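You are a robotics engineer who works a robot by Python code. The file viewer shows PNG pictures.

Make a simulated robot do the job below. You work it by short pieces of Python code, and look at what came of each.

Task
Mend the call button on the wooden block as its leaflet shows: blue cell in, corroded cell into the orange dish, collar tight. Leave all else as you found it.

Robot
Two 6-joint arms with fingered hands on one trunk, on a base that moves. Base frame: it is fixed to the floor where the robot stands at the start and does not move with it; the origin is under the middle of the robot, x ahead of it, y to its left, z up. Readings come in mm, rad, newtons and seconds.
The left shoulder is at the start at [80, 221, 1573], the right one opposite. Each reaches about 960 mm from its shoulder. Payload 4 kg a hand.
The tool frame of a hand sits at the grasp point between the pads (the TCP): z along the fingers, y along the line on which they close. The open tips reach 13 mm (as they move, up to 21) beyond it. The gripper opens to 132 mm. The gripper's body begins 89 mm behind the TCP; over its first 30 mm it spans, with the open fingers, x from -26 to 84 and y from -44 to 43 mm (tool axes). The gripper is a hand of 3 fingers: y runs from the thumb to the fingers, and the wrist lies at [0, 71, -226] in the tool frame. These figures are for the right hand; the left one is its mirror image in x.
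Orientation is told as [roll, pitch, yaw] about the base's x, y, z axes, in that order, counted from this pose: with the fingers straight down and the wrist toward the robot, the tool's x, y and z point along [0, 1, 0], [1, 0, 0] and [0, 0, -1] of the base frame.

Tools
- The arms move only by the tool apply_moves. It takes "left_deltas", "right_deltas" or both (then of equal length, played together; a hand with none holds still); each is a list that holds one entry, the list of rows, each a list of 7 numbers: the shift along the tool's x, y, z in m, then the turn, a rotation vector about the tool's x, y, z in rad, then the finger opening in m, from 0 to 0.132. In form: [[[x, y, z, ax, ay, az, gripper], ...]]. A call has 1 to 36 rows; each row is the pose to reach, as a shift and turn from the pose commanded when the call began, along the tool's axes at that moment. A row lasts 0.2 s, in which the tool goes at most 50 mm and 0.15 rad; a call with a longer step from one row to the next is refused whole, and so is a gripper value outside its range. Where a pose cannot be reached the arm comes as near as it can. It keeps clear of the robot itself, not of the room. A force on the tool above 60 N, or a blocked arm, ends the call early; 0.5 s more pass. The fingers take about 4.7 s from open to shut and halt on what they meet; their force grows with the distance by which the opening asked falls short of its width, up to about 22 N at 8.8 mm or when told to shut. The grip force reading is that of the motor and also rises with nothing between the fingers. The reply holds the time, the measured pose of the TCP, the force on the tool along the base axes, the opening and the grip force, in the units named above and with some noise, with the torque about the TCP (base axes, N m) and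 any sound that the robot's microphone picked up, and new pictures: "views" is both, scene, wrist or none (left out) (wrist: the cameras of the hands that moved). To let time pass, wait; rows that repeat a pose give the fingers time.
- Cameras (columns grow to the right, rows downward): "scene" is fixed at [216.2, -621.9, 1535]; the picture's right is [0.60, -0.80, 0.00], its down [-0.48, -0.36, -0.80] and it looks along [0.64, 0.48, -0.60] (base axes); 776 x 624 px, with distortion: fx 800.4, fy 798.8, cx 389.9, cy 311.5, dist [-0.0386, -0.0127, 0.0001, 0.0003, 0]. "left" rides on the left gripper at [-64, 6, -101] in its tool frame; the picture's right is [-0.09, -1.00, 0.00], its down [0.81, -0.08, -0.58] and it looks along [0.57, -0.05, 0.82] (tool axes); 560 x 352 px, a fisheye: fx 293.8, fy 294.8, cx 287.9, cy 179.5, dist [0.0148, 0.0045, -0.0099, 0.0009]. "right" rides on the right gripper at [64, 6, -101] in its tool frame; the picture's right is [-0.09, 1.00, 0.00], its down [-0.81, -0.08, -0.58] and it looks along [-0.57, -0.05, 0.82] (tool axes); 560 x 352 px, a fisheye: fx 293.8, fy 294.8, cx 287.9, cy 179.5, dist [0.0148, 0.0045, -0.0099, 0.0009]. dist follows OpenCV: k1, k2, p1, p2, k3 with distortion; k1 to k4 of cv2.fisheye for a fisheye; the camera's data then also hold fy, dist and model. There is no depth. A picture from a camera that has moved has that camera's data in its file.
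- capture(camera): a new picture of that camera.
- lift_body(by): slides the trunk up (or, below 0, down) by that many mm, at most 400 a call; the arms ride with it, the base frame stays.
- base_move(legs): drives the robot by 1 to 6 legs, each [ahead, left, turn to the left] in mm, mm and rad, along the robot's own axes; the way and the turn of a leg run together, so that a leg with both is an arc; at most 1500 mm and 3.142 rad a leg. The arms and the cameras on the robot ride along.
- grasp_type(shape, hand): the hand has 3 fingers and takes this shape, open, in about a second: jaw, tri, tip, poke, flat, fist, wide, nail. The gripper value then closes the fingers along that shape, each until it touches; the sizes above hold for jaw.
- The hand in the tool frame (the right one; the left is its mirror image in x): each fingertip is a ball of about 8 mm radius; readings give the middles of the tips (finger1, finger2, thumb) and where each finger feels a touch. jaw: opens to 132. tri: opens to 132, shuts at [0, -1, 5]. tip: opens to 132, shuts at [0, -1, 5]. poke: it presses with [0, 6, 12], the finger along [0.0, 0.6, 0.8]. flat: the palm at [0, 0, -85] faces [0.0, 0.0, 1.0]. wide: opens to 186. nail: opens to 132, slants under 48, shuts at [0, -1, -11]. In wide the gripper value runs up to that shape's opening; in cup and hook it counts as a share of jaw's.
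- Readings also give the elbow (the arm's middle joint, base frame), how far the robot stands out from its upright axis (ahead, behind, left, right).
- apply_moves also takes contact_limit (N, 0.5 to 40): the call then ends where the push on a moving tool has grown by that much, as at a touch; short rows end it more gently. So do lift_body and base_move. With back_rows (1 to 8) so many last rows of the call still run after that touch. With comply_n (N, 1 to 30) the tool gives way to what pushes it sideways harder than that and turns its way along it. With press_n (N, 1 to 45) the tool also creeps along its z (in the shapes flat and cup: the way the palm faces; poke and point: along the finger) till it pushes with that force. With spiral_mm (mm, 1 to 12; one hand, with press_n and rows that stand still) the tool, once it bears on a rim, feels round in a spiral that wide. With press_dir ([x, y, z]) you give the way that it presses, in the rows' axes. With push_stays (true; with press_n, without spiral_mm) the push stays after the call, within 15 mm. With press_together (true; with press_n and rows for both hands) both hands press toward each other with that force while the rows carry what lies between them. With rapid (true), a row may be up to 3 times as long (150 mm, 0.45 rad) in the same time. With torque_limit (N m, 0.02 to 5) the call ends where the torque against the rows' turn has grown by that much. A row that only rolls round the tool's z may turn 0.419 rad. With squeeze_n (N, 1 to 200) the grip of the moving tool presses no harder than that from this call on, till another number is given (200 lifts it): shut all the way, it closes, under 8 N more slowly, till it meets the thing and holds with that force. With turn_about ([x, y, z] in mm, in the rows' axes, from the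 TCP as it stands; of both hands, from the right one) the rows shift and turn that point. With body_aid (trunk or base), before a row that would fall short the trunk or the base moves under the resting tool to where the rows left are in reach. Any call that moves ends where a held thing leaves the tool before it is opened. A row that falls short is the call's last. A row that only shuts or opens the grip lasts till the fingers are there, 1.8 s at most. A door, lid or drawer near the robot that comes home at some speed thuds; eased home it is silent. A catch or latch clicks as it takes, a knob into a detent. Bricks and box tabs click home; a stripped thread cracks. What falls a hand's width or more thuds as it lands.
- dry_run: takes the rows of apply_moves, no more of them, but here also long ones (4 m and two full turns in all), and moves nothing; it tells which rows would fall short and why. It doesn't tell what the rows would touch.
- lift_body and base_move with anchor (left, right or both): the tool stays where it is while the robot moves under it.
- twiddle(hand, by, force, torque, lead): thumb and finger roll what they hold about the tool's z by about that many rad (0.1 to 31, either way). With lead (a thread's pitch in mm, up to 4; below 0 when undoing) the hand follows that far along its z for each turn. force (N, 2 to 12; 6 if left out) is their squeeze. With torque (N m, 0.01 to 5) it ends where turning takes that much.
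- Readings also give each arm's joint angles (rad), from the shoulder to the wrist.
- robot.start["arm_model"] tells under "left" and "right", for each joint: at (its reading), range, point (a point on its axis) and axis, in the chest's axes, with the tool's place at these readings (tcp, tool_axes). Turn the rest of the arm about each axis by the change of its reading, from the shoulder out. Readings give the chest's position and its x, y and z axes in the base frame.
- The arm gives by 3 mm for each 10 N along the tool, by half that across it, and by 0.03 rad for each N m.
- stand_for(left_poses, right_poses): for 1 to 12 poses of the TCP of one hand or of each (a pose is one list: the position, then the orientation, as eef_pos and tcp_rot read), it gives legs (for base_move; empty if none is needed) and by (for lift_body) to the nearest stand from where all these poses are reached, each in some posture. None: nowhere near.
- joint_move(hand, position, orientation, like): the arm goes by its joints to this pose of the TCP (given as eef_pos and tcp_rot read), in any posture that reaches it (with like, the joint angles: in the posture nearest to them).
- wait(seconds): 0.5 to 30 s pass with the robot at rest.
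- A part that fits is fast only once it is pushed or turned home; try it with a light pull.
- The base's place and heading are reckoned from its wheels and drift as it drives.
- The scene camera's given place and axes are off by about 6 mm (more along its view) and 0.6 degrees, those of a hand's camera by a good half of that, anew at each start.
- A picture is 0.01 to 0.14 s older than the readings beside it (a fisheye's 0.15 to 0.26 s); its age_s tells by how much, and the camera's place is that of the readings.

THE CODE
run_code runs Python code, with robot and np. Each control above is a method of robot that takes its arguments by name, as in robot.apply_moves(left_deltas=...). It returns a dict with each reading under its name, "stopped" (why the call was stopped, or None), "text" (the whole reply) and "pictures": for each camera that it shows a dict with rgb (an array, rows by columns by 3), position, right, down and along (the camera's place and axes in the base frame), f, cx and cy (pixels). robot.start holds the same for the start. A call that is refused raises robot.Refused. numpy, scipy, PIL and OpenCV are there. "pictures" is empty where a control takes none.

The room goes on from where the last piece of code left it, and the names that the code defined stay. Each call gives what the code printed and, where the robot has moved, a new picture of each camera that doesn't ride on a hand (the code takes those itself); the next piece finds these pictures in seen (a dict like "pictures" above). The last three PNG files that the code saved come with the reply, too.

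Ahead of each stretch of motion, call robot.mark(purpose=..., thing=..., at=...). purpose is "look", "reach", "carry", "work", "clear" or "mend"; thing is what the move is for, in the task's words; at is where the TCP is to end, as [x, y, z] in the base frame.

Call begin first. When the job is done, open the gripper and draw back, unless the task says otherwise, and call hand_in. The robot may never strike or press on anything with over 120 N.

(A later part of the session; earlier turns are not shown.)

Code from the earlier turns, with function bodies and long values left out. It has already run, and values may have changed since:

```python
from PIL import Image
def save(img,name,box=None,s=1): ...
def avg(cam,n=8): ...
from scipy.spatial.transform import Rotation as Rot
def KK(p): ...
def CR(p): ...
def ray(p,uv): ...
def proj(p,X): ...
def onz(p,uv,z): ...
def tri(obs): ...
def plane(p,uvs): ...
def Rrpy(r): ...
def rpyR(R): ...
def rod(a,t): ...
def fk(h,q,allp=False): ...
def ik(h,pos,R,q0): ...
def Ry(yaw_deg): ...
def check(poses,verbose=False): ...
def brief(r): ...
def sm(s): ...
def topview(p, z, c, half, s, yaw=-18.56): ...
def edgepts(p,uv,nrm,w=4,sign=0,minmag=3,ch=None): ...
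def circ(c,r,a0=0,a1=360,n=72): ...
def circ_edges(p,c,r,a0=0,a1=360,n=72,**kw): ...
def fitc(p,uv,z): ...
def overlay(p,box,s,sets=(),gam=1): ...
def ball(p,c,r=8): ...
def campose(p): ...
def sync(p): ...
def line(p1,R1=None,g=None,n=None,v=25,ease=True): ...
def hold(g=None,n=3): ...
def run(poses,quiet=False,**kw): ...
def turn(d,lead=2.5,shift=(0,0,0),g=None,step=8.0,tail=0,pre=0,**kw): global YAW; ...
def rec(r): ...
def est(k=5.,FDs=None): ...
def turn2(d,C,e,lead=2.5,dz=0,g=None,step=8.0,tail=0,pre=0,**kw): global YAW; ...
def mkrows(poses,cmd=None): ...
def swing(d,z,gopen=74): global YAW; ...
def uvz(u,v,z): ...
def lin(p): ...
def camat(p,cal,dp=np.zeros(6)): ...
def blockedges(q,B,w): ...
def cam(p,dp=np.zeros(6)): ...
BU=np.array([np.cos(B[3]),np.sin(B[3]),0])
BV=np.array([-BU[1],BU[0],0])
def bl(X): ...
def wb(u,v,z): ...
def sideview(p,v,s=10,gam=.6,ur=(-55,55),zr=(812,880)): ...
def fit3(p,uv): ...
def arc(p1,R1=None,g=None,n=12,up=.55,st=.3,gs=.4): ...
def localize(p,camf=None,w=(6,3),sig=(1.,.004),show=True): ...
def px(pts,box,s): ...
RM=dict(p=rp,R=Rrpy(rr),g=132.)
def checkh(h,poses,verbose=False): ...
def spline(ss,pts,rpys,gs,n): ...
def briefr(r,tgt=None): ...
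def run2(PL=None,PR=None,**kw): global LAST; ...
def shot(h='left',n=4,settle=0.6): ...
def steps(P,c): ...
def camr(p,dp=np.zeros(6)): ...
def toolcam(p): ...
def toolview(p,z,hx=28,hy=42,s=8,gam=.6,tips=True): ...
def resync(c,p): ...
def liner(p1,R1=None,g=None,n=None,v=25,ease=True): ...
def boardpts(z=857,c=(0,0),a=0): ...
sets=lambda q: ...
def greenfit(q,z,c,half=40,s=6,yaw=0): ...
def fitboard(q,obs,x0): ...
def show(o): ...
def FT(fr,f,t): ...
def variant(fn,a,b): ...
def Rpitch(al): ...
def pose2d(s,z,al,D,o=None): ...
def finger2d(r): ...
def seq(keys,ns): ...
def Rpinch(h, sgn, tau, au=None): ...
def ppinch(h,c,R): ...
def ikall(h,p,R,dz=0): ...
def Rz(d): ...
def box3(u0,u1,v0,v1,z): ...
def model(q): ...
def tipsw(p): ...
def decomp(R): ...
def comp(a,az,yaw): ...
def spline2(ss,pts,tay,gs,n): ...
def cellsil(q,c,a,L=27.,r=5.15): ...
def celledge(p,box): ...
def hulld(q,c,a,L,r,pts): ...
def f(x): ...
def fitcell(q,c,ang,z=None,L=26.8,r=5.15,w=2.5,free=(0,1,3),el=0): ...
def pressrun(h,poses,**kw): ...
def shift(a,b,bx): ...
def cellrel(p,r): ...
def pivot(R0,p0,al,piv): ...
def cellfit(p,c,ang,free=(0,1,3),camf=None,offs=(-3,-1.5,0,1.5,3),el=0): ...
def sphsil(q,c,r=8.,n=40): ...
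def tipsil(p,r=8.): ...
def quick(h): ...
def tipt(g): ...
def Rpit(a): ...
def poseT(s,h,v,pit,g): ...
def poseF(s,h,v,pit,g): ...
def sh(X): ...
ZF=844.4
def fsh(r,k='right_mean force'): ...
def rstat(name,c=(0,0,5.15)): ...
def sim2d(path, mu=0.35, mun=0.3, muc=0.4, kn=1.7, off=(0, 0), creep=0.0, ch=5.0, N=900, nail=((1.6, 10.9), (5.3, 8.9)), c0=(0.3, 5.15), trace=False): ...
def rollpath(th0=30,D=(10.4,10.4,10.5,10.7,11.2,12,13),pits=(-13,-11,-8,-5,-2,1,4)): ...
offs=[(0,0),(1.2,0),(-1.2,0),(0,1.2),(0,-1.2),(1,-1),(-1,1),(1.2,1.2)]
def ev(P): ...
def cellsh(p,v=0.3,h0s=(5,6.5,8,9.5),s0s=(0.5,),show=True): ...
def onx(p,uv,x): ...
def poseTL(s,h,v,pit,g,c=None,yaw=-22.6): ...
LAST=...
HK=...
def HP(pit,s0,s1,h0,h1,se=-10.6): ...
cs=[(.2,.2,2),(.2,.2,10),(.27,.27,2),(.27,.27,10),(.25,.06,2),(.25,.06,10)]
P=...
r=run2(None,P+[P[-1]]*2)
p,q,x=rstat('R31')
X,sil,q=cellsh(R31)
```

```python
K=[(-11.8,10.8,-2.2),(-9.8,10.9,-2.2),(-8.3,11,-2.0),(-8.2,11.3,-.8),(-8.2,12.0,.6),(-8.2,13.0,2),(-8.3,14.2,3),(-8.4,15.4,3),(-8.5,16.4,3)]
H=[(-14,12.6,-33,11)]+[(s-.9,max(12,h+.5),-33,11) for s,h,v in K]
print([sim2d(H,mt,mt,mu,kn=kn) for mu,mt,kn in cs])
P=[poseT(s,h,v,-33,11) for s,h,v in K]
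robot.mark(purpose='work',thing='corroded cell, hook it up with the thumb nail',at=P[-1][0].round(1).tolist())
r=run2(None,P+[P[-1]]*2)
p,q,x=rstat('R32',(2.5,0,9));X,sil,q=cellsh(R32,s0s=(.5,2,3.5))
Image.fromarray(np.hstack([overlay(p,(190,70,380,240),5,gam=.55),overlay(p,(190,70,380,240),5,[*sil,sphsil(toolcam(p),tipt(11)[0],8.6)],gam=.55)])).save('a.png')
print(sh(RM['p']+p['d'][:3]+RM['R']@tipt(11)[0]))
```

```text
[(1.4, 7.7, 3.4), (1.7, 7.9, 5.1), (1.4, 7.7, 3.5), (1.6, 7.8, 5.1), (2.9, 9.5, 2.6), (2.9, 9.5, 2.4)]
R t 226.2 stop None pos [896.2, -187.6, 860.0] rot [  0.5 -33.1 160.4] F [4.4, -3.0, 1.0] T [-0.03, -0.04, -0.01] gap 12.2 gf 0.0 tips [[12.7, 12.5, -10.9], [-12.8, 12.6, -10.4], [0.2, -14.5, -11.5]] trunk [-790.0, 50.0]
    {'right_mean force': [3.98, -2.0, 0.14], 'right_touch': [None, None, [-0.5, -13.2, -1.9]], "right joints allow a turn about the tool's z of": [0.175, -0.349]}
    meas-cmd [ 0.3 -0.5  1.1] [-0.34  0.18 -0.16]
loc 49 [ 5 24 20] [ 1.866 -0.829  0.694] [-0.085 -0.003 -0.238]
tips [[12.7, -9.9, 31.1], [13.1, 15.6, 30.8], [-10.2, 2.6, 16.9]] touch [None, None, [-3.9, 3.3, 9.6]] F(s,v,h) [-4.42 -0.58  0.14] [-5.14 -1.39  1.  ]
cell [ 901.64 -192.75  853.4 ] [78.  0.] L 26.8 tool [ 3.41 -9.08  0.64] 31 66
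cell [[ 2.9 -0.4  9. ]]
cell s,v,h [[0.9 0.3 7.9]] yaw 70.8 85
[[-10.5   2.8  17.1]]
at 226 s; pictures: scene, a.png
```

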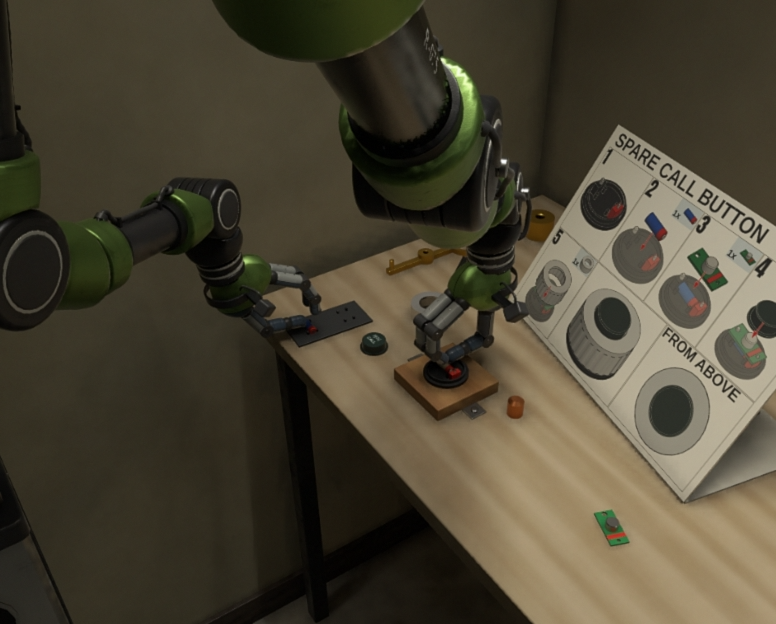

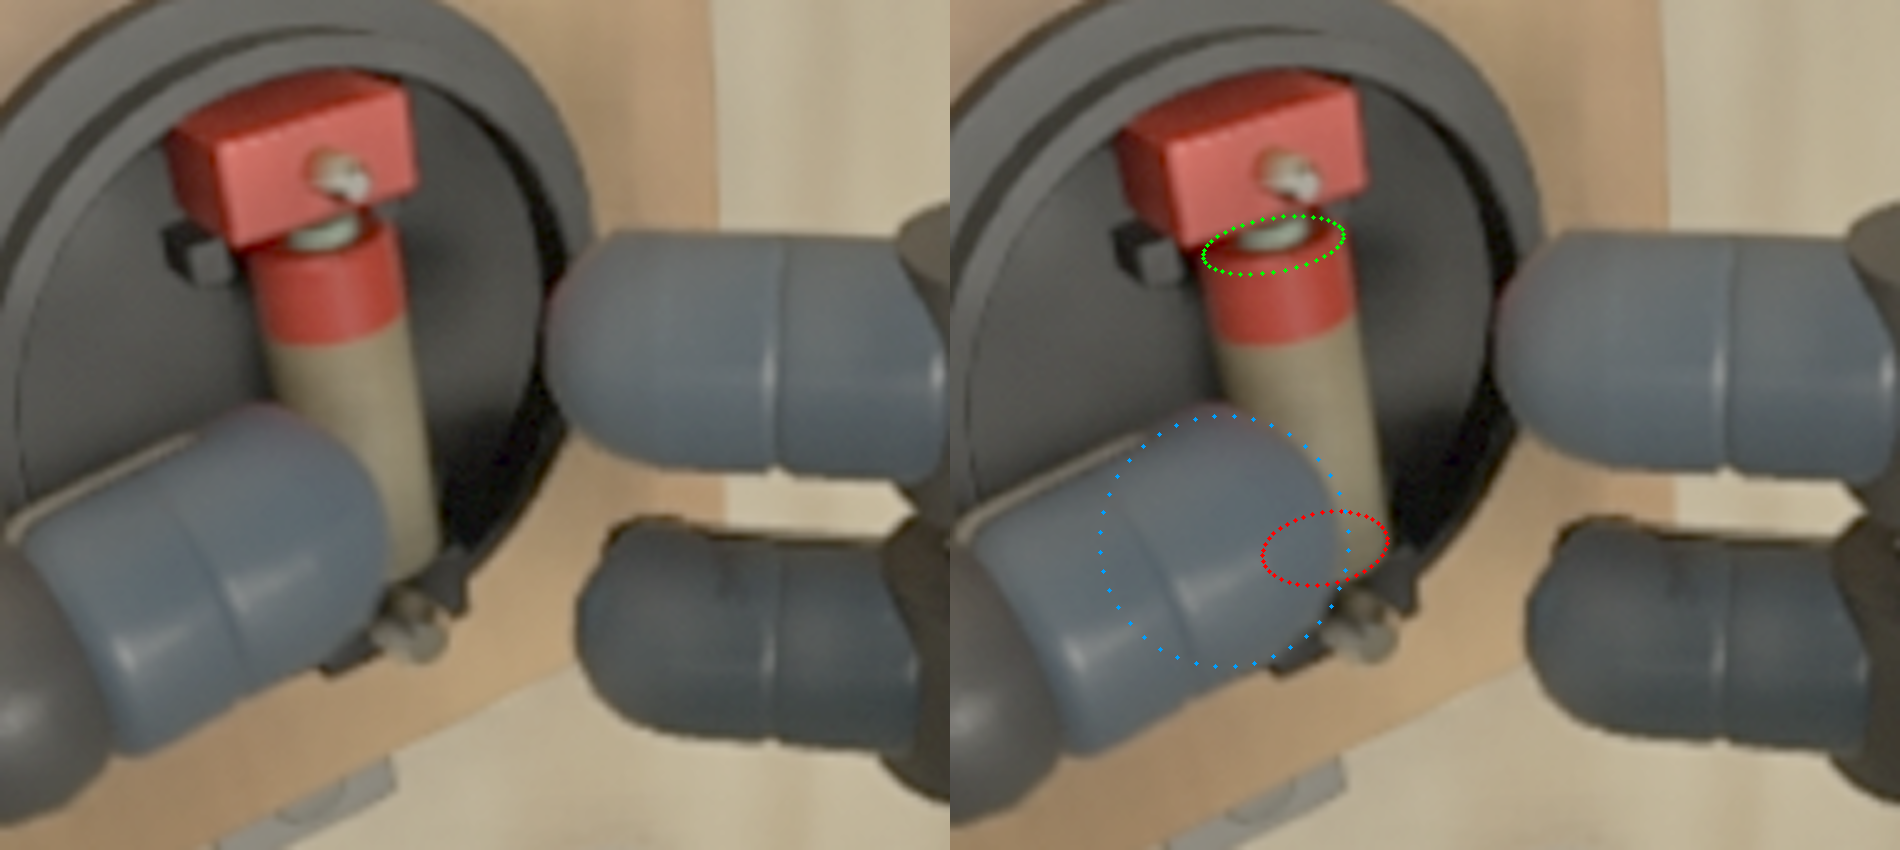

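```python
K=[(-8.6,17,2.5),(-8.7,17.6,1.7),(-8.8,18.1,.9),(-8.8,18.5,.2)]
P=[poseT(s,h,v,-33,11) for s,h,v in K]
r=run2(None,P+[P[-1]]*3)
def look(name,**kw):
    p=shot('right',3,.1);q=localize(p,camr);globals()[name]=p
    W=lambda a: sh(p['cp']+p['d'][:3]+p['cR']@np.array(a))[0].tolist()
    print('tips',[W(a) for a in p['tips']],'nominal thumb',W(tipt(RM['g'])[0]),'touch',[None if a is None else W(a) for a in LAST.get('right_touch') or []],'F(s,v,h)',fsh(LAST),fsh(LAST,'right_wrist_force'))
    X,sil,q=cellsh(p,**kw)
    Image.fromarray(np.hstack([overlay(p,(190,70,380,240),5,gam=.55),overlay(p,(190,70,380,240),5,[*sil,sphsil(toolcam(p),tipt(RM['g'])[0],8.6)],gam=.55)])).save('a.png');return p
look('R33',s0s=(.5,2,3.5,5));
```

```text
R t 229.3 stop None pos [895.2, -189.2, 862.6] rot [  0.6 -33.2 160.5] F [3.8, 0.5, 2.0] T [-0.03, -0.07, 0.04] gap 11.6 gf 0.0 tips [[12.7, 12.5, -10.9], [-12.8, 12.6, -10.4], [0.2, -14.5, -11.5]] trunk [-790.0, 50.0]
    {'right_mean force': [2.68, -0.11, 2.63], 'right_touch': [None, None, [-1.9, -12.9, -0.9]], "right joints allow a turn about the tool's z of": [0.175, -0.349]}
    meas-cmd [-0.1  0.7  1.6] [-0.42  0.39  0.04]
loc 48 [ 5 22 21] [ 1.34  -0.272  0.982] [-0.06   0.018 -0.333]
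tips [[13.1, -12.3, 33.5], [13.5, 13.2, 33.1], [-9.9, 0.2, 19.3]] nominal thumb [-10.2, 0.4, 19.5] touch [None, None, [-2.8, 2.3, 11.3]] F(s,v,h) [-2.57  0.78  2.63] [-3.43  1.72  2.  ]
cell s,v,h [[1.5 0.3 8.5]] yaw 70.6 83
at 230 s; pictures: scene, a.png
```

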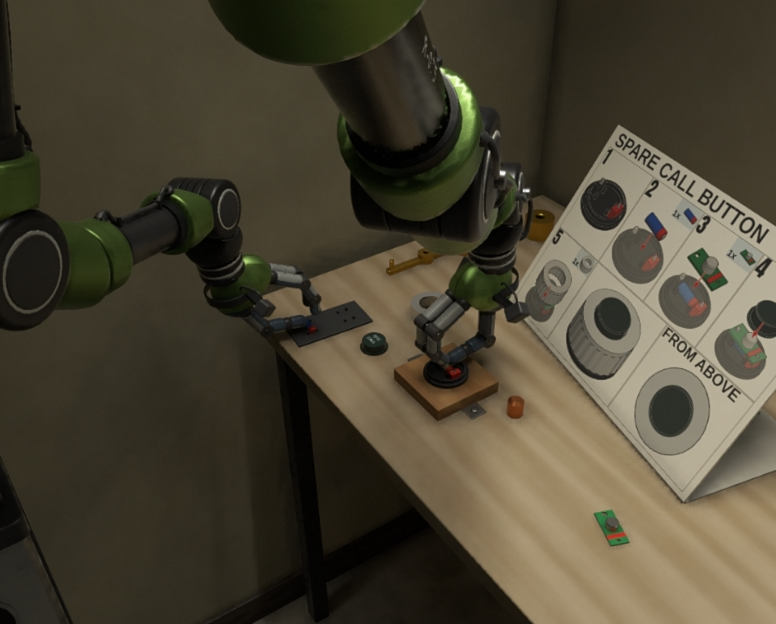

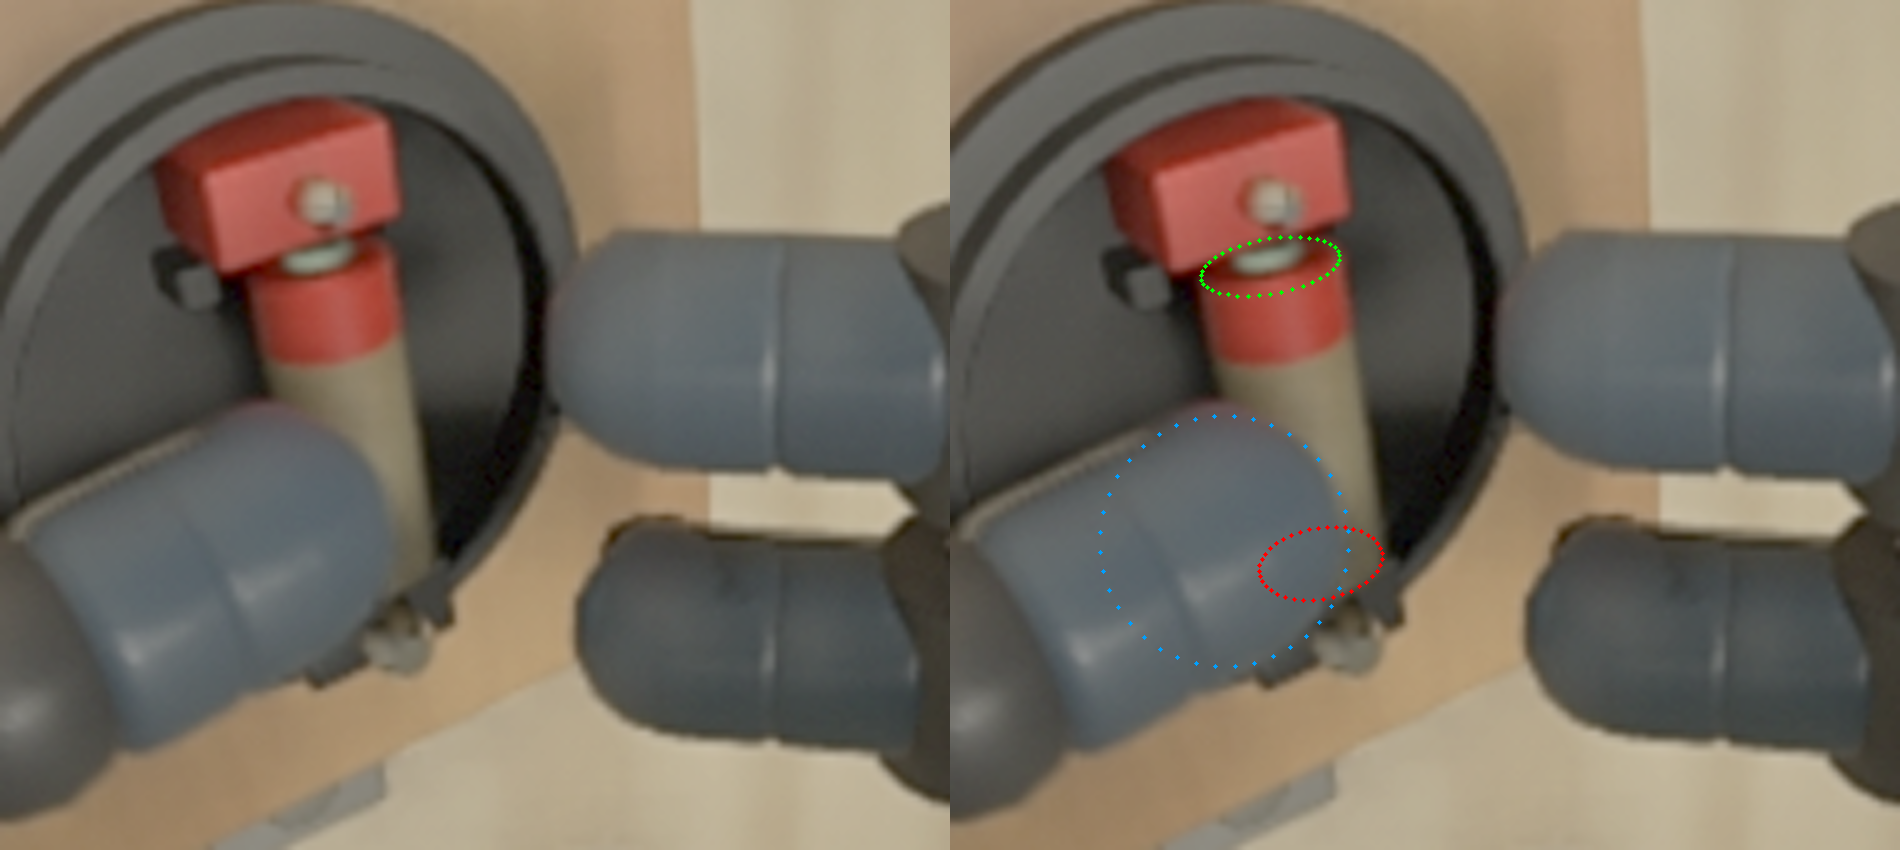

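```python
NL=np.array([0,-12.7,-1.2])
def Rrk(rho,psi,pit=-33): return Rz(psi)@Rot.from_rotvec(BU*np.radians(rho)).as_matrix()@Rpit(pit)
def nailpose(s,h,v,cx,rho,psi,pit=-33):
    # nail corner cx stays where it would be for the square pose poseT(s,h,v)
    p,R,g=poseT(s,h,v,pit,11);c=NL+[cx,0,0];R2=Rrk(rho,psi,pit);return (p+R@c-R2@c,R2,11)
K=[(-9.0,17.4,.2,-4.7,1,3),(-9.1,16.3,.2,-4.7,3,6),(-9.1,15.6,.2,-4.7,7,7),(-9.1,15.4,.2,-4.7,12,7),(-9.1,15.4,.2,-4.7,16,6),(-9.1,15.4,.2,-4.7,17,2),(-9.3,15.4,.2,-4.7,17,-2),(-9.9,15.6,.2,-4.7,17,-6),(-10.3,16.2,.2,-4.7,17,-8),(-10.3,16.9,.2,-4.7,17,-8)]
P=[nailpose(*k) for k in K]
for p,R,g in P: print(sh(p+R@(NL+[-4.7,0,0])),sh(p+R@(NL+[4.7,0,0])),sh(p+R@tipt(11)[0]),sh(p+R@(tipt(11)[1]+[12,0,0])))
checkh('right',P)
```

```text
[[-1.6  4.9  9.6]] [[-2.1 -4.5  9.4]] [[-9.2  0.5 17.3]] [[ 14.3 -13.   31.8]]
[[-1.7  4.9  8.5]] [[-2.7 -4.4  8. ]] [[-9.6  0.6 16. ]] [[ 13.2 -14.6  30.1]]
[[-1.7  4.9  7.8]] [[-2.8 -4.4  6.6]] [[-9.7  0.2 15. ]] [[ 12.6 -16.3  28.1]]
[[-1.7  4.9  7.6]] [[-2.8 -4.2  5.6]] [[-9.8 -0.4 14.3]] [[ 12.4 -18.   26.1]]
[[-1.7  4.9  7.6]] [[-2.6 -4.1  5. ]] [[-9.8 -1.  13.8]] [[ 12.7 -19.   24.6]]
[[-1.7  4.9  7.6]] [[-2.  -4.1  4.8]] [[-9.3 -1.6 13.7]] [[ 14.3 -18.2  24.2]]
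[[-1.9  4.9  7.6]] [[-1.6 -4.1  4.8]] [[-9.1 -2.1 13.7]] [[ 15.7 -17.   24.2]]
[[-2.5  4.9  7.8]] [[-1.6 -4.   5. ]] [[-9.2 -2.6 13.9]] [[ 16.6 -15.8  24.4]]
[[-2.9  4.9  8.4]] [[-1.6 -4.   5.6]] [[-9.3 -2.8 14.5]] [[ 16.9 -15.1  25. ]]
[[-2.9  4.9  9.1]] [[-1.6 -4.   6.3]] [[-9.3 -2.8 15.2]] [[ 16.9 -15.1  25.7]]
right ik worst 0.0 margin 0.269 maxstep 0.096 qend [-0.569  0.412  0.     0.867  0.163 -0.996 -2.462]
at 230 s; pictures: none, as the robot has not moved
```

```python
robot.mark(purpose='work',thing='corroded cell, rock the nail under it',at=P[-1][0].round(1).tolist())
r=run2(None,P+[P[-1]]*2)
look('R34',s0s=(.5,2,3.5,5));
```

```text
R t 232.2 stop None pos [895.5, -189.8, 858.3] rot [-19.7 -31.3 163.3] F [5.0, -0.8, -0.6] T [-0.01, -0.01, 0.03] gap 10.9 gf 0.1 tips [[12.7, 12.5, -10.9], [-12.8, 12.6, -10.4], [0.0, -16.2, -10.9]] trunk [-790.0, 50.0]
    {'right_mean force': [4.46, -1.06, -0.61], 'right_touch': [None, None, [5.1, -13.9, -0.9]], "right joints allow a turn about the tool's z of": [0.873, -0.349]}
    meas-cmd [-0.5  0.2  0.5] [-0.32  0.05 -0.1 ]
loc 36 [ 1 14 21] [ 0.734 -0.565 -0.253] [-0.073 -0.045 -0.226]
tips [[15.1, -16.0, 24.6], [12.1, 8.3, 31.7], [-11.0, -2.8, 13.4]] nominal thumb [-10.2, -3.1, 14.9] touch [None, None, [-3.3, -4.5, 5.1]] F(s,v,h) [-4.56  0.46 -0.61] [-4.99  0.89 -0.6 ]
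cell s,v,h [[1.3 0.3 6.4]] yaw 71.2 52
at 232 s; pictures: scene, a.png
```

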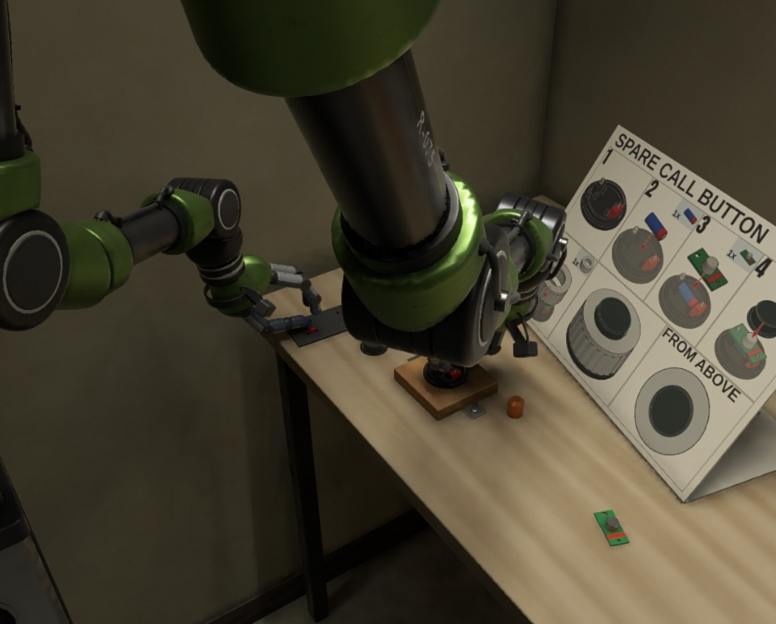

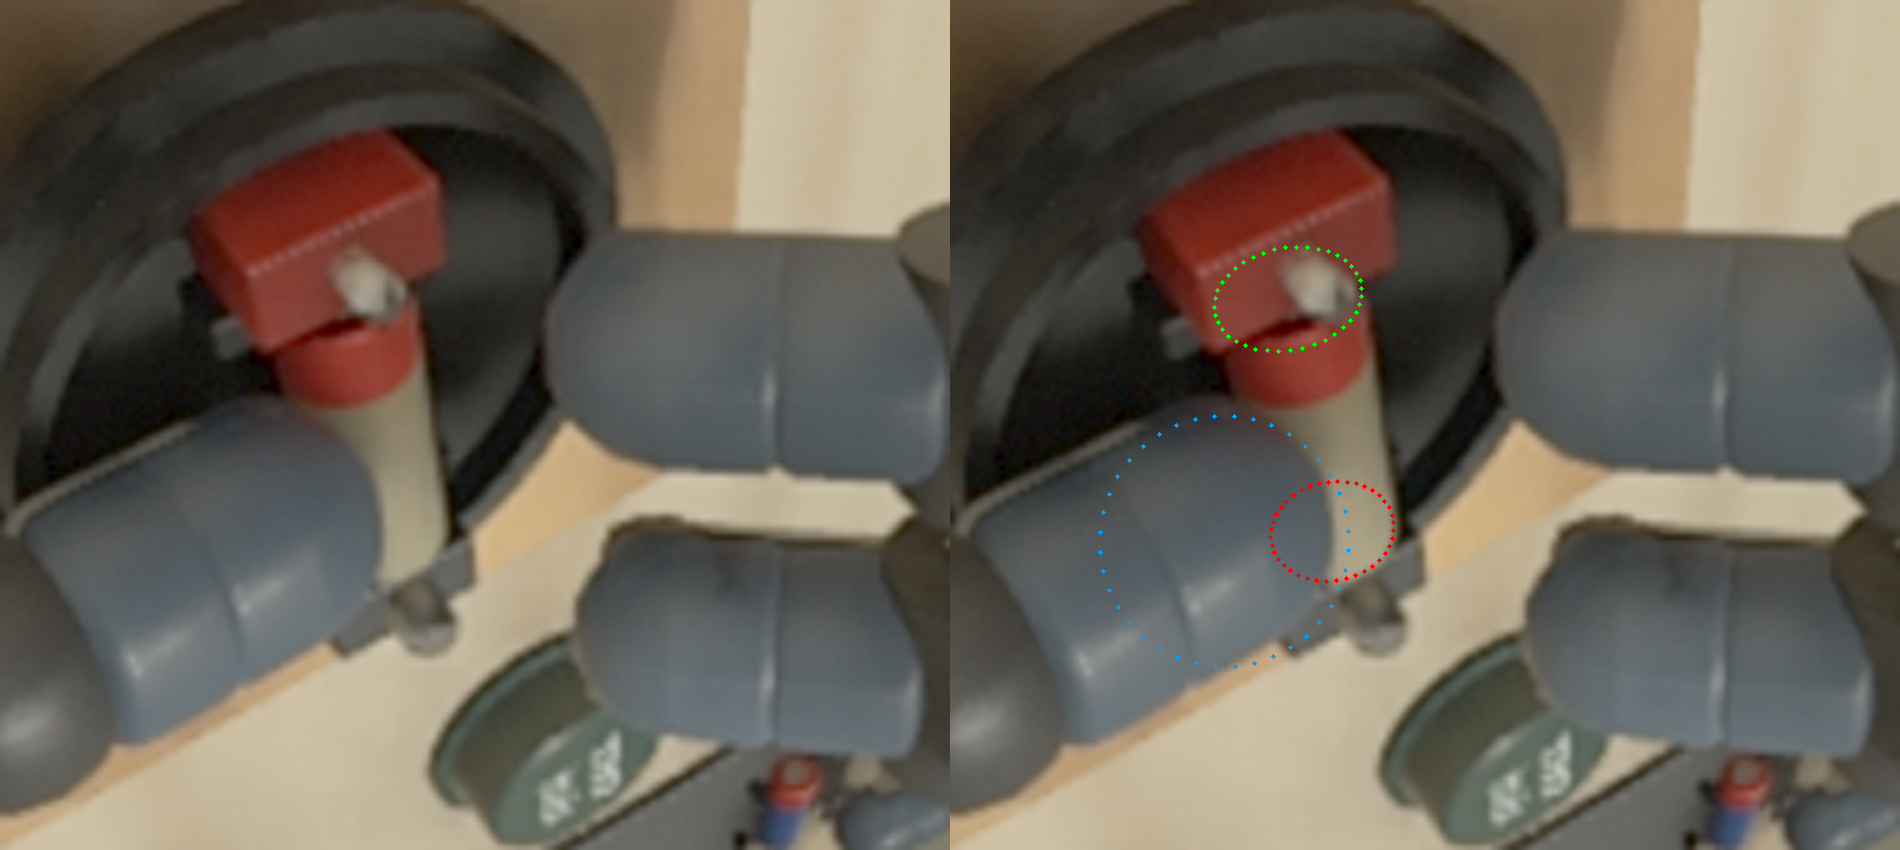

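```python
p0=RM['p'].copy();R0_=RM['R']
P=[(p0+BU*b+BV*v+[0,0,h],R0_,11) for b,v,h in [(0,1,.3),(0,2.2,.7),(0,3.4,1.1),(.1,4.6,1.5),(.2,5.8,1.9),(.3,7,2.2)]]
checkh('right',P)
r=run2(None,P+[P[-1]]*3)
look('R35',s0s=(.5,2,3.5,5),h0s=(6,8,9.5,11));
```

```text
right ik worst 0.0 margin 0.542 maxstep 0.023 qend [-0.58   0.425  0.     0.853  0.159 -0.993 -2.45 ]
R t 235.0 stop None pos [896.0, -182.2, 860.8] rot [-19.5 -31.3 163.2] F [-0.5, -0.3, 0.2] T [-0.03, 0.0, -0.01] gap 11.6 gf 0.1 tips [[12.7, 12.5, -10.9], [-12.8, 12.6, -10.4], [0.4, -14.3, -12.1]] trunk [-790.0, 50.0]
    {'right_mean force': [0.12, 0.01, 0.03], "right joints allow a turn about the tool's z of": [0.873, -0.349]}
    meas-cmd [-2.6  1.3  0.8] [-0.42  0.07 -0.1 ]
loc 29 [ 2  7 20] [-0.873 -0.781  0.214] [-0.04   0.023 -0.403]
tips [[16.3, -9.7, 27.3], [13.2, 14.6, 34.4], [-8.8, 2.6, 17.9]] nominal thumb [-9.0, 3.1, 17.6] touch [] F(s,v,h) [-0.11  0.05  0.03] [ 0.37 -0.45  0.2 ]
cell s,v,h [[1.9 0.3 7.6]] yaw 68.5 45
at 235 s; pictures: scene, a.png
```

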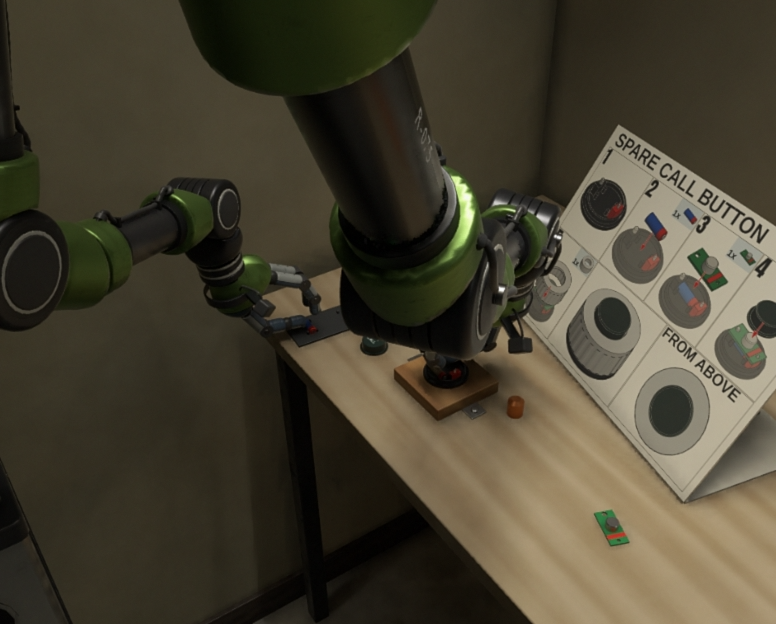

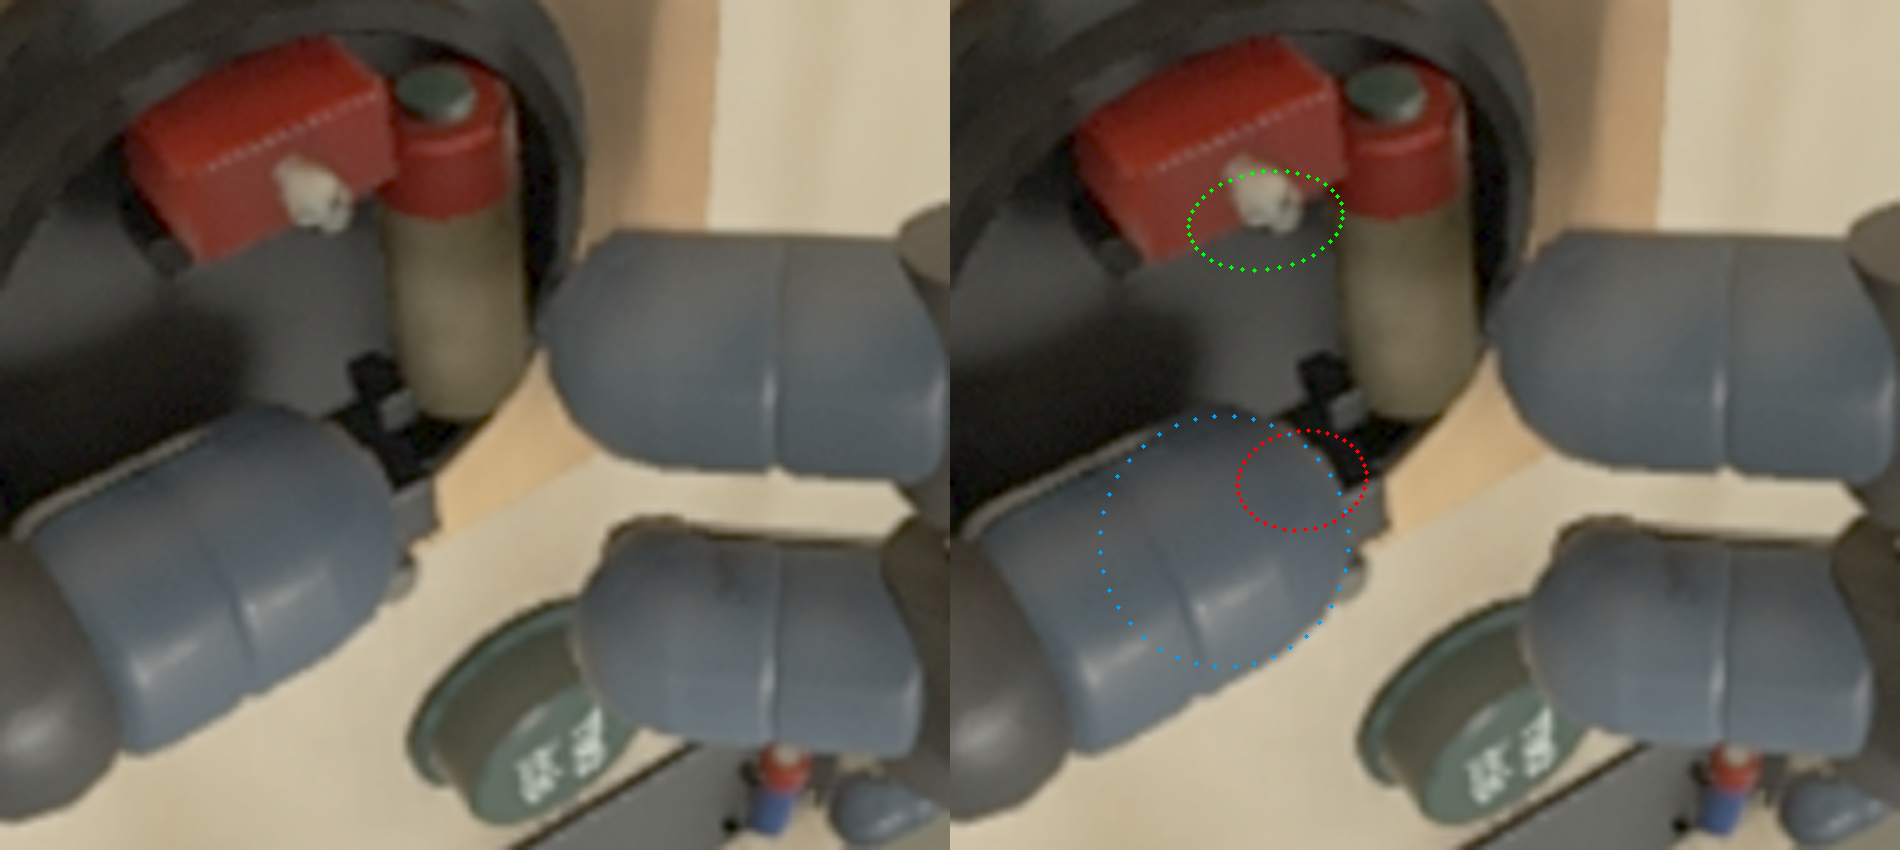

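```python
q=camr(R35,R35['d']);best=None
for s0 in (13,14.5):
  for v0 in (-4,-2,0):
    for a0 in (66,70,74):
        x,e,sil=fitcell(q,wb(-s0,v0,ZF+5.6),np.radians(a0),L=26.8);a=np.array([np.cos(x[3]),np.sin(x[3]),0]);sc=(abs(hulld(q,x[:3],a,26.8,5.15,e))<.7).sum()
        if best is None or sc>best[0]: best=(sc,x,sil)
sc,x,sil=best;print(sc,sh(x[:3]),np.degrees(x[3]),sh(q['position']))
chs=lambda q,h:proj(q,np.r_[box3(5.5,8.4,10.5,13.5,ZF+h),box3(-5.5,-8.4,10.5,13.5,ZF+h),box3(5.5,8.4,-10.5,-13.5,ZF+h),box3(-5.5,-8.4,-10.5,-13.5,ZF+h)])
Image.fromarray(overlay(R35,(170,55,330,205),7,[*sil,*model(q)[:2],chs(q,5)],gam=.45)).save('a.png')
S=avg('scene',4);save(S['rgb'],'b.png',(390,330,510,420),8)
```

```text
69 [[13.7 -2.5  5.6]] 71.81068179265642 [[-25.6 -77.   78.1]]
at 235 s; pictures: a.png, b.png
```

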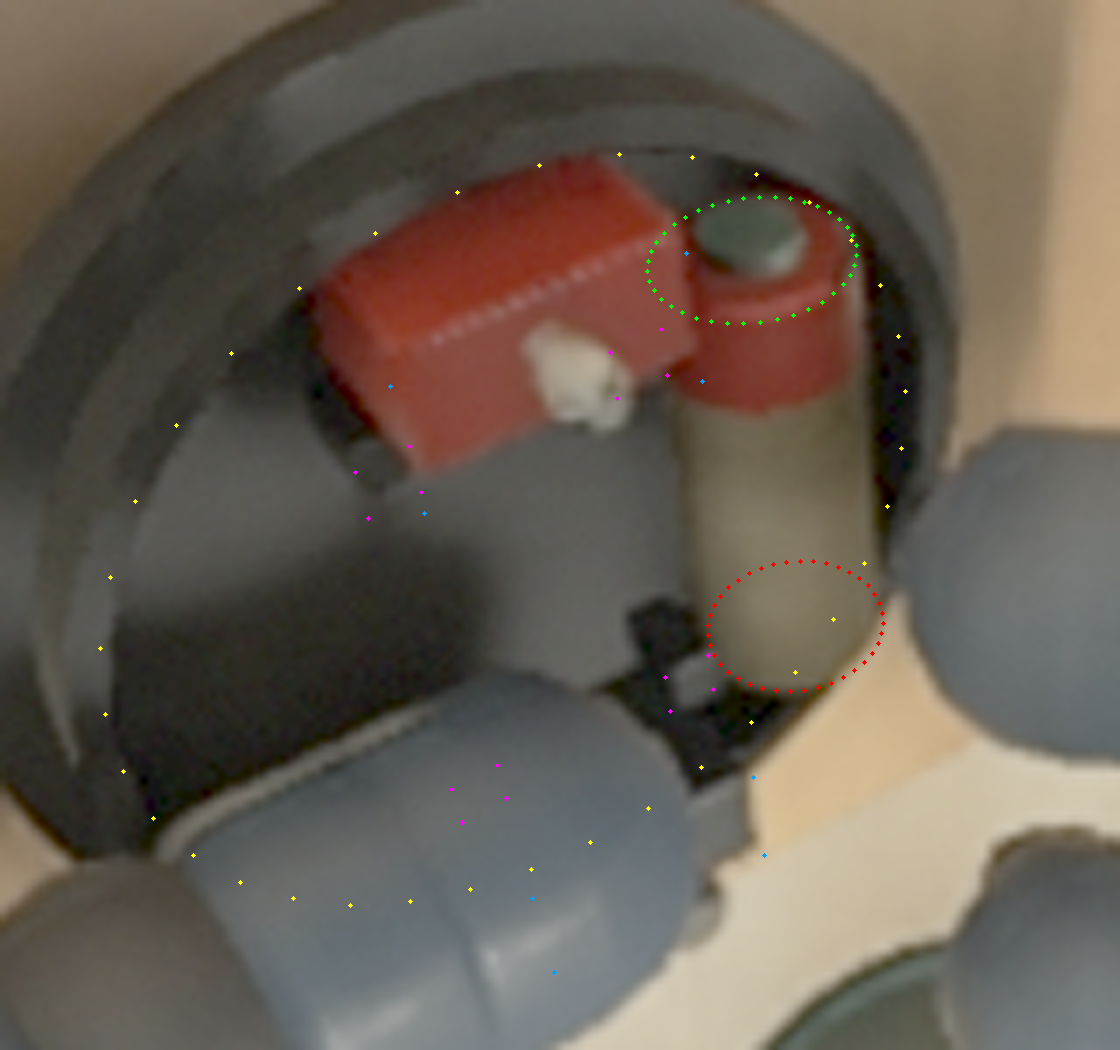

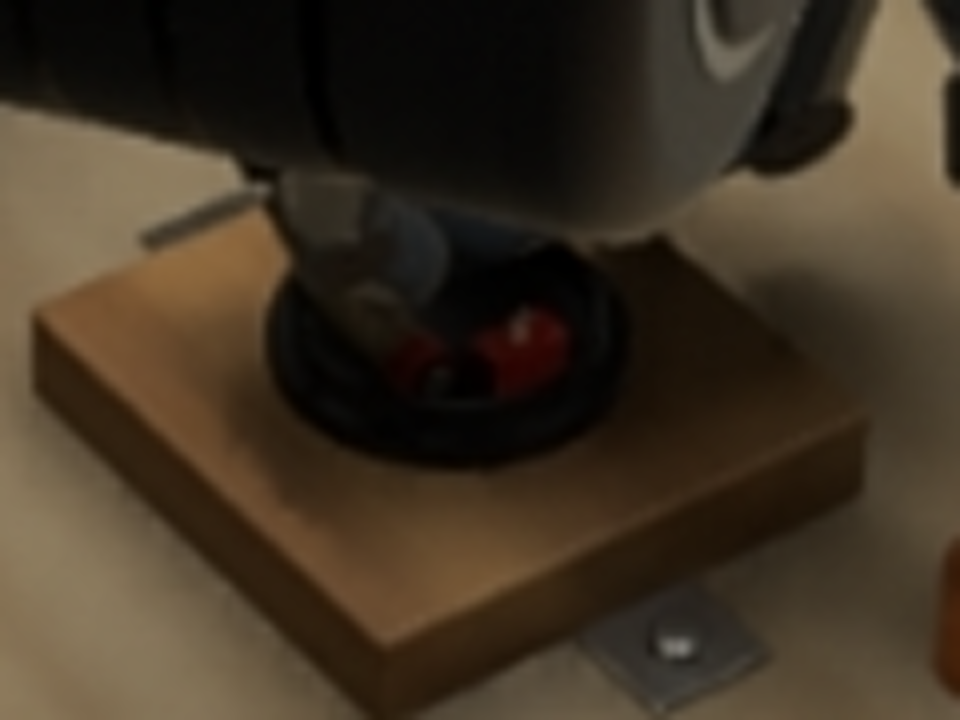

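```python
# local frame (a,v,h) with a=-s (so it is right-handed: u,v,z)
def sdbox(X,lo,hi):
    d=np.maximum(np.array(lo)-X,X-np.array(hi));return np.linalg.norm(np.maximum(d,0),axis=1)+np.minimum(d.max(1),0)
def sd2(a,b): return np.hypot(np.maximum(a,0),np.maximum(b,0))+np.minimum(np.maximum(a,b),0)
def sdbase(X):
    Y=np.c_[abs(X[:,0]),abs(X[:,1]),X[:,2]];rr=np.hypot(X[:,0],X[:,1])
    return dict(post=sdbox(Y,(-7.3,14.8,0),(7.3,22.3,10.8)),pin=sd2(np.hypot(Y[:,0],Y[:,1]-18.5)-np.where(X[:,1]>0,2.4,1.7),X[:,2]-17),
      chock=sdbox(Y,(5.5,10.5,0),(8.4,13.5,5.2)),ring=sd2(abs(rr-25.35)-1.15,X[:,2]-4.6),flange=np.minimum(sd2(rr-30.5,X[:,2]),X[:,2]+5))
def sdcell(X,c): return sd2(np.hypot(X[:,0]-c[0],X[:,2]-c[2])-5.15,abs(X[:,1]-c[1])-13.7)
SHP=dict(nail=dict(z=(-11.8,-10.9),sl=(42,25),n=((1.6,10.7),(5.3,8.9))),jaw=dict(z=(3.8,5),sl=(57,49),n=((-.6,10.7),(1,10.4))))
def handpts(ygap,shape='nail'):
    S_=SHP[shape];out={}
    for nm,x0,sg,k in (('T',0,1,0),('F-',-12,-1,1),('F+',12,-1,1)):
        c=np.array([x0,-sg*ygap/2-.5,S_['z'][k]]);a=np.radians(S_['sl'][k]);bk=np.array([0,-sg*np.cos(a),-np.sin(a)])
        out[nm]=(c+np.arange(0,24,1.5)[:,None]*bk,8.5)
        n=c+[0,sg*S_['n'][k][0],S_['n'][k][1]]
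        out[nm+'n']=(np.array([n+[x,0,0]+t*bk for x in np.linspace(-4.7,4.7,7) for t in (0,2,4,6)]),0)
    return out
def endgrip(c,roll,obl,pit,dh,da,ngap=27.4,shape='nail',xs=-6,flip=False):
    # tool y ~ +v, tool x ~ -u
    R=np.array([[-1,0,0],[0,1,0],[0,0,-1.]])
    if flip: R=np.array([[1,0,0],[0,-1,0],[0,0,-1.]])
    R=Rot.from_rotvec([0,-np.radians(roll),0]).as_matrix()@Rz(obl)@R@Rot.from_rotvec([np.radians(pit),0,0]).as_matrix()
    S_=SHP[shape];yg=ngap+S_['n'][0][0]+S_['n'][1][0]
    mid=np.array([xs,-.5+(S_['n'][0][0]-S_['n'][1][0])/2,(S_['z'][0]+S_['n'][0][1]+S_['z'][1]+S_['n'][1][1])/2])
    p=np.array(c)+[da,0,dh]-R@mid;return p,R,yg
def clear(p,R,yg,c,shape='nail',base=True):
    o={}
    for nm,(X,r_) in handpts(yg,shape).items():
        W=X@R.T+p;D=sdbase(W) if base else {};D['cell']=sdcell(W,c)
        for k,d in D.items():
            if d.min()-r_<2.2: o[nm+':'+k]=round(float(d.min()-r_),1)
    return o
c=(-14.3,-.3,5.15)
for roll in (0,10,20,30):
  for dh,da in ((2,0),(2,-1),(1.5,-1.5),(2.5,-1)):
    p,R,yg=endgrip(c,roll,6,2,dh,da);p2_,R2_,yg2=endgrip(c,roll,6,2,dh,da,32)
    print(roll,dh,da,clear(p,R,yg,c),'| open',{k:v for k,v in clear(p2_,R2_,yg2,c).items() if 'cell' not in k and v<1})
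```

```text
0 2 0 {'T:cell': 0.1, 'Tn:cell': 0.1, 'F-:post': -2.6, 'F-:pin': -0.5, 'F-:cell': 0.2, 'F-n:post': -1.8, 'F-n:chock': 2.0, 'F-n:cell': 0.1} | open {'F-:post': -2.6, 'F-:pin': 0.2, 'F-n:post': -1.9}
0 2 -1 {'T:cell': 0.4, 'Tn:cell': 0.1, 'F-:post': -2.0, 'F-:pin': 0.5, 'F-:cell': 0.0, 'F-n:post': -1.0, 'F-n:chock': 2.1, 'F-n:cell': 0.1} | open {'F-:post': -1.9, 'F-n:post': -1.0}
0 1.5 -1.5 {'T:cell': 0.2, 'Tn:ring': 2.1, 'Tn:cell': 0.1, 'F-:post': -2.1, 'F-:pin': 1.0, 'F-:cell': -0.4, 'F-n:post': -0.5, 'F-n:chock': 1.6, 'F-n:cell': 0.1} | open {'F-:post': -2.0, 'F-n:post': -0.5}
0 2.5 -1 {'T:cell': 0.9, 'Tn:cell': 0.1, 'F-:post': -1.6, 'F-:pin': 0.5, 'F-:cell': 0.4, 'F-n:post': -1.0, 'F-n:cell': 0.1} | open {'F-:post': -1.6, 'F-n:post': -1.0}
10 2 0 {'T:cell': -0.1, 'Tn:ring': 1.2, 'Tn:cell': 0.1, 'F-:post': -1.3, 'F-:pin': 1.1, 'F-:cell': 0.3, 'F-n:post': -1.3, 'F-n:cell': 0.1} | open {'F-:post': -1.2, 'F-n:post': -1.9}
10 2 -1 {'T:cell': 0.4, 'Tn:ring': 1.5, 'Tn:cell': 0.1, 'F-:post': -0.6, 'F-:pin': 2.1, 'F-:cell': 0.2, 'F-n:post': -0.7, 'F-n:cell': 0.1} | open {'F-:post': -0.5, 'F-n:post': -0.9}
10 1.5 -1.5 {'T:cell': 0.3, 'Tn:ring': 1.0, 'Tn:cell': 0.1, 'F-:post': -0.5, 'F-:cell': -0.2, 'F-n:post': -0.2, 'F-n:cell': 0.1} | open {'F-:post': -0.4, 'F-n:post': -0.4}
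10 2.5 -1 {'T:cell': 0.8, 'Tn:ring': 1.9, 'Tn:cell': 0.1, 'F-:post': -0.2, 'F-:pin': 2.1, 'F-:cell': 0.6, 'F-n:post': -0.7, 'F-n:cell': 0.1} | open {'F-:post': -0.2, 'F-n:post': -0.9}
20 2 0 {'T:cell': -0.3, 'Tn:ring': -0.0, 'Tn:cell': 0.1, 'F-:post': 0.1, 'F-:cell': 0.4, 'F-n:post': 0.1, 'F-n:cell': 0.1, 'F+n:flange': 2.0} | open {'Tn:ring': 0.7, 'F-:post': 0.1, 'F-n:post': -0.7}
20 2 -1 {'T:cell': 0.3, 'Tn:ring': 0.5, 'Tn:cell': 0.1, 'F-:post': 0.8, 'F-:cell': 0.3, 'F-n:post': 0.1, 'F-n:cell': 0.1} | open {'Tn:ring': 0.8, 'F-:post': 0.9, 'F-n:post': -0.5}
20 1.5 -1.5 {'T:cell': 0.3, 'Tn:ring': -0.0, 'Tn:cell': 0.1, 'F-:post': 0.9, 'F-:cell': 0.0, 'F-n:post': 0.3, 'F-n:cell': 0.1, 'F+n:flange': 2.1} | open {'Tn:ring': 0.7, 'F-n:post': 0.0}
20 2.5 -1 {'T:cell': 0.7, 'Tn:ring': 0.7, 'Tn:cell': 0.1, 'F-:post': 1.1, 'F-:cell': 0.7, 'F-n:post': 0.3, 'F-n:cell': 0.1} | open {'F-n:post': -0.2}
30 2 0 {'T:ring': 1.3, 'T:cell': -0.5, 'Tn:ring': -0.8, 'Tn:cell': 0.1, 'F-:post': 1.3, 'F-:cell': 0.4, 'F-n:post': 0.6, 'F-n:cell': 0.1, 'F+:flange': 1.2, 'F+n:flange': -0.2} | open {'Tn:ring': -0.3, 'F-n:post': 0.5, 'F+n:flange': -0.1}
30 2 -1 {'T:ring': 1.5, 'T:cell': 0.2, 'Tn:ring': -0.5, 'Tn:cell': 0.1, 'F-:post': 2.2, 'F-:cell': 0.4, 'F-n:post': 1.0, 'F-n:cell': 0.1, 'F+:flange': 1.2, 'F+n:flange': -0.1} | open {'Tn:ring': 0.1, 'F-n:post': 0.8, 'F+n:flange': -0.1}
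30 1.5 -1.5 {'T:ring': 1.2, 'T:cell': 0.3, 'Tn:ring': -0.8, 'Tn:flange': 2.1, 'Tn:cell': 0.1, 'F-:cell': 0.2, 'F-n:post': 0.8, 'F-n:cell': 0.1, 'F+:flange': 0.7, 'F+n:flange': -0.4} | open {'Tn:ring': -0.0, 'F-n:post': 0.7, 'F+:flange': 0.5, 'F+n:flange': -0.6}
30 2.5 -1 {'T:ring': 2.0, 'T:cell': 0.6, 'Tn:ring': 0.0, 'Tn:cell': 0.1, 'F-:cell': 0.8, 'F-n:post': 1.5, 'F-n:cell': 0.1, 'F+:flange': 1.7, 'F+n:flange': 0.3} | open {'Tn:ring': 0.2, 'F+n:flange': 0.4}
at 235 s; pictures: none, as the robot has not moved
```

```python
MB=np.c_[BU,BV,[0,0,1.]]
def toW(p,R): return wb(p[0],p[1],ZF+p[2]),MB@R
def toL(p,R): return np.array(bl(p))-[0,0,ZF],MB.T@R
cc=np.array([-14.3,-.3,5.15])
pl,Rl,yg=endgrip(cc,23,6.5,2,2.3,-1.3);pG,RG=toW(pl,Rl);print(pG,np.degrees(rpyR(RG)),yg)
pH=pG+[0,0,11]-2*BU
rv=Rot.from_matrix(RG@RM['R'].T).as_rotvec();n=16;P=[]
def trap(t,a=.2):
    v=1/(1-a);return v*t*t/(2*a) if t<a else (1-v*(1-t)**2/(2*a) if t>1-a else v*(t-a/2))
for i in range(1,n+1):
    t=i/n;s=trap(t);p=RM['p']+(pH-RM['p'])*s+[0,0,16*np.sin(np.pi*t**.8)]
    P.append((p,Rot.from_rotvec(rv*s).as_matrix()@RM['R'],11 if i<3 else 22))
print(steps(P,RM),[min([9]+list(clear(*toL(p,R),g+17.3,cc).values())) for p,R,g in P])
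if checkh('right',P)<.004:
    robot.mark(purpose='reach',thing='corroded cell, by its flat ends',at=pG.round(1).tolist())
    r=run2(None,P+[P[-1]])
    R36=shot('right',4,.2);q=localize(R36,camr)
    x,sil=cellfit(R36,wb(-14.3,-.3,ZF+5.6),71.5,offs=(-1,0,1),camf=lambda p:q);print(sh(x[:3]))
    Image.fromarray(np.hstack([overlay(R36,(190,50,380,230),5,gam=.55),overlay(R36,(190,50,380,230),5,[*sil,*model(q)],gam=.55)])).save('a.png')
```

```text
[ 885.443 -185.312  847.918] [-22.914   4.378  76.051] 34.3
(np.float64(5.354465091940959), 0.12797321835751557) [9, 9, 9, 9, 9, 9, 9, 9, 9, 9, 9, 9, 9, 9, 9, 9]
right ik worst 0.0 margin 0.296 maxstep 0.173 qend [-1.019  0.443  0.     0.77  -0.711 -1.709 -0.405]
R t 238.7 stop None pos [882.4, -184.0, 859.8] rot [-22.7   4.5  75.9] F [-0.5, 0.4, -0.1] T [0.0, -0.01, -0.02] gap 22.4 gf 0.0 tips [[12.2, 19.1, -11.6], [-12.1, 18.9, -11.1], [0.0, -20.2, -12.2]] trunk [-790.0, 50.0]
    {"right joints allow a turn about the tool's z of": [3.665, -2.443]}
    meas-cmd [-1.2  0.7  0.9] [-0.1   0.2  -0.15]
loc 30 [ 8  4  0 18] [-1.016  1.684  0.837] [0.027 0.043 0.457]
cell [ 889.08 -188.79  850.  ] [71.6  0. ] L 26.8 tool [-2.32 -2.   10.85] 80 121
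[[16.1 -0.8  5.6]]
at 239 s; pictures: scene, a.png
```

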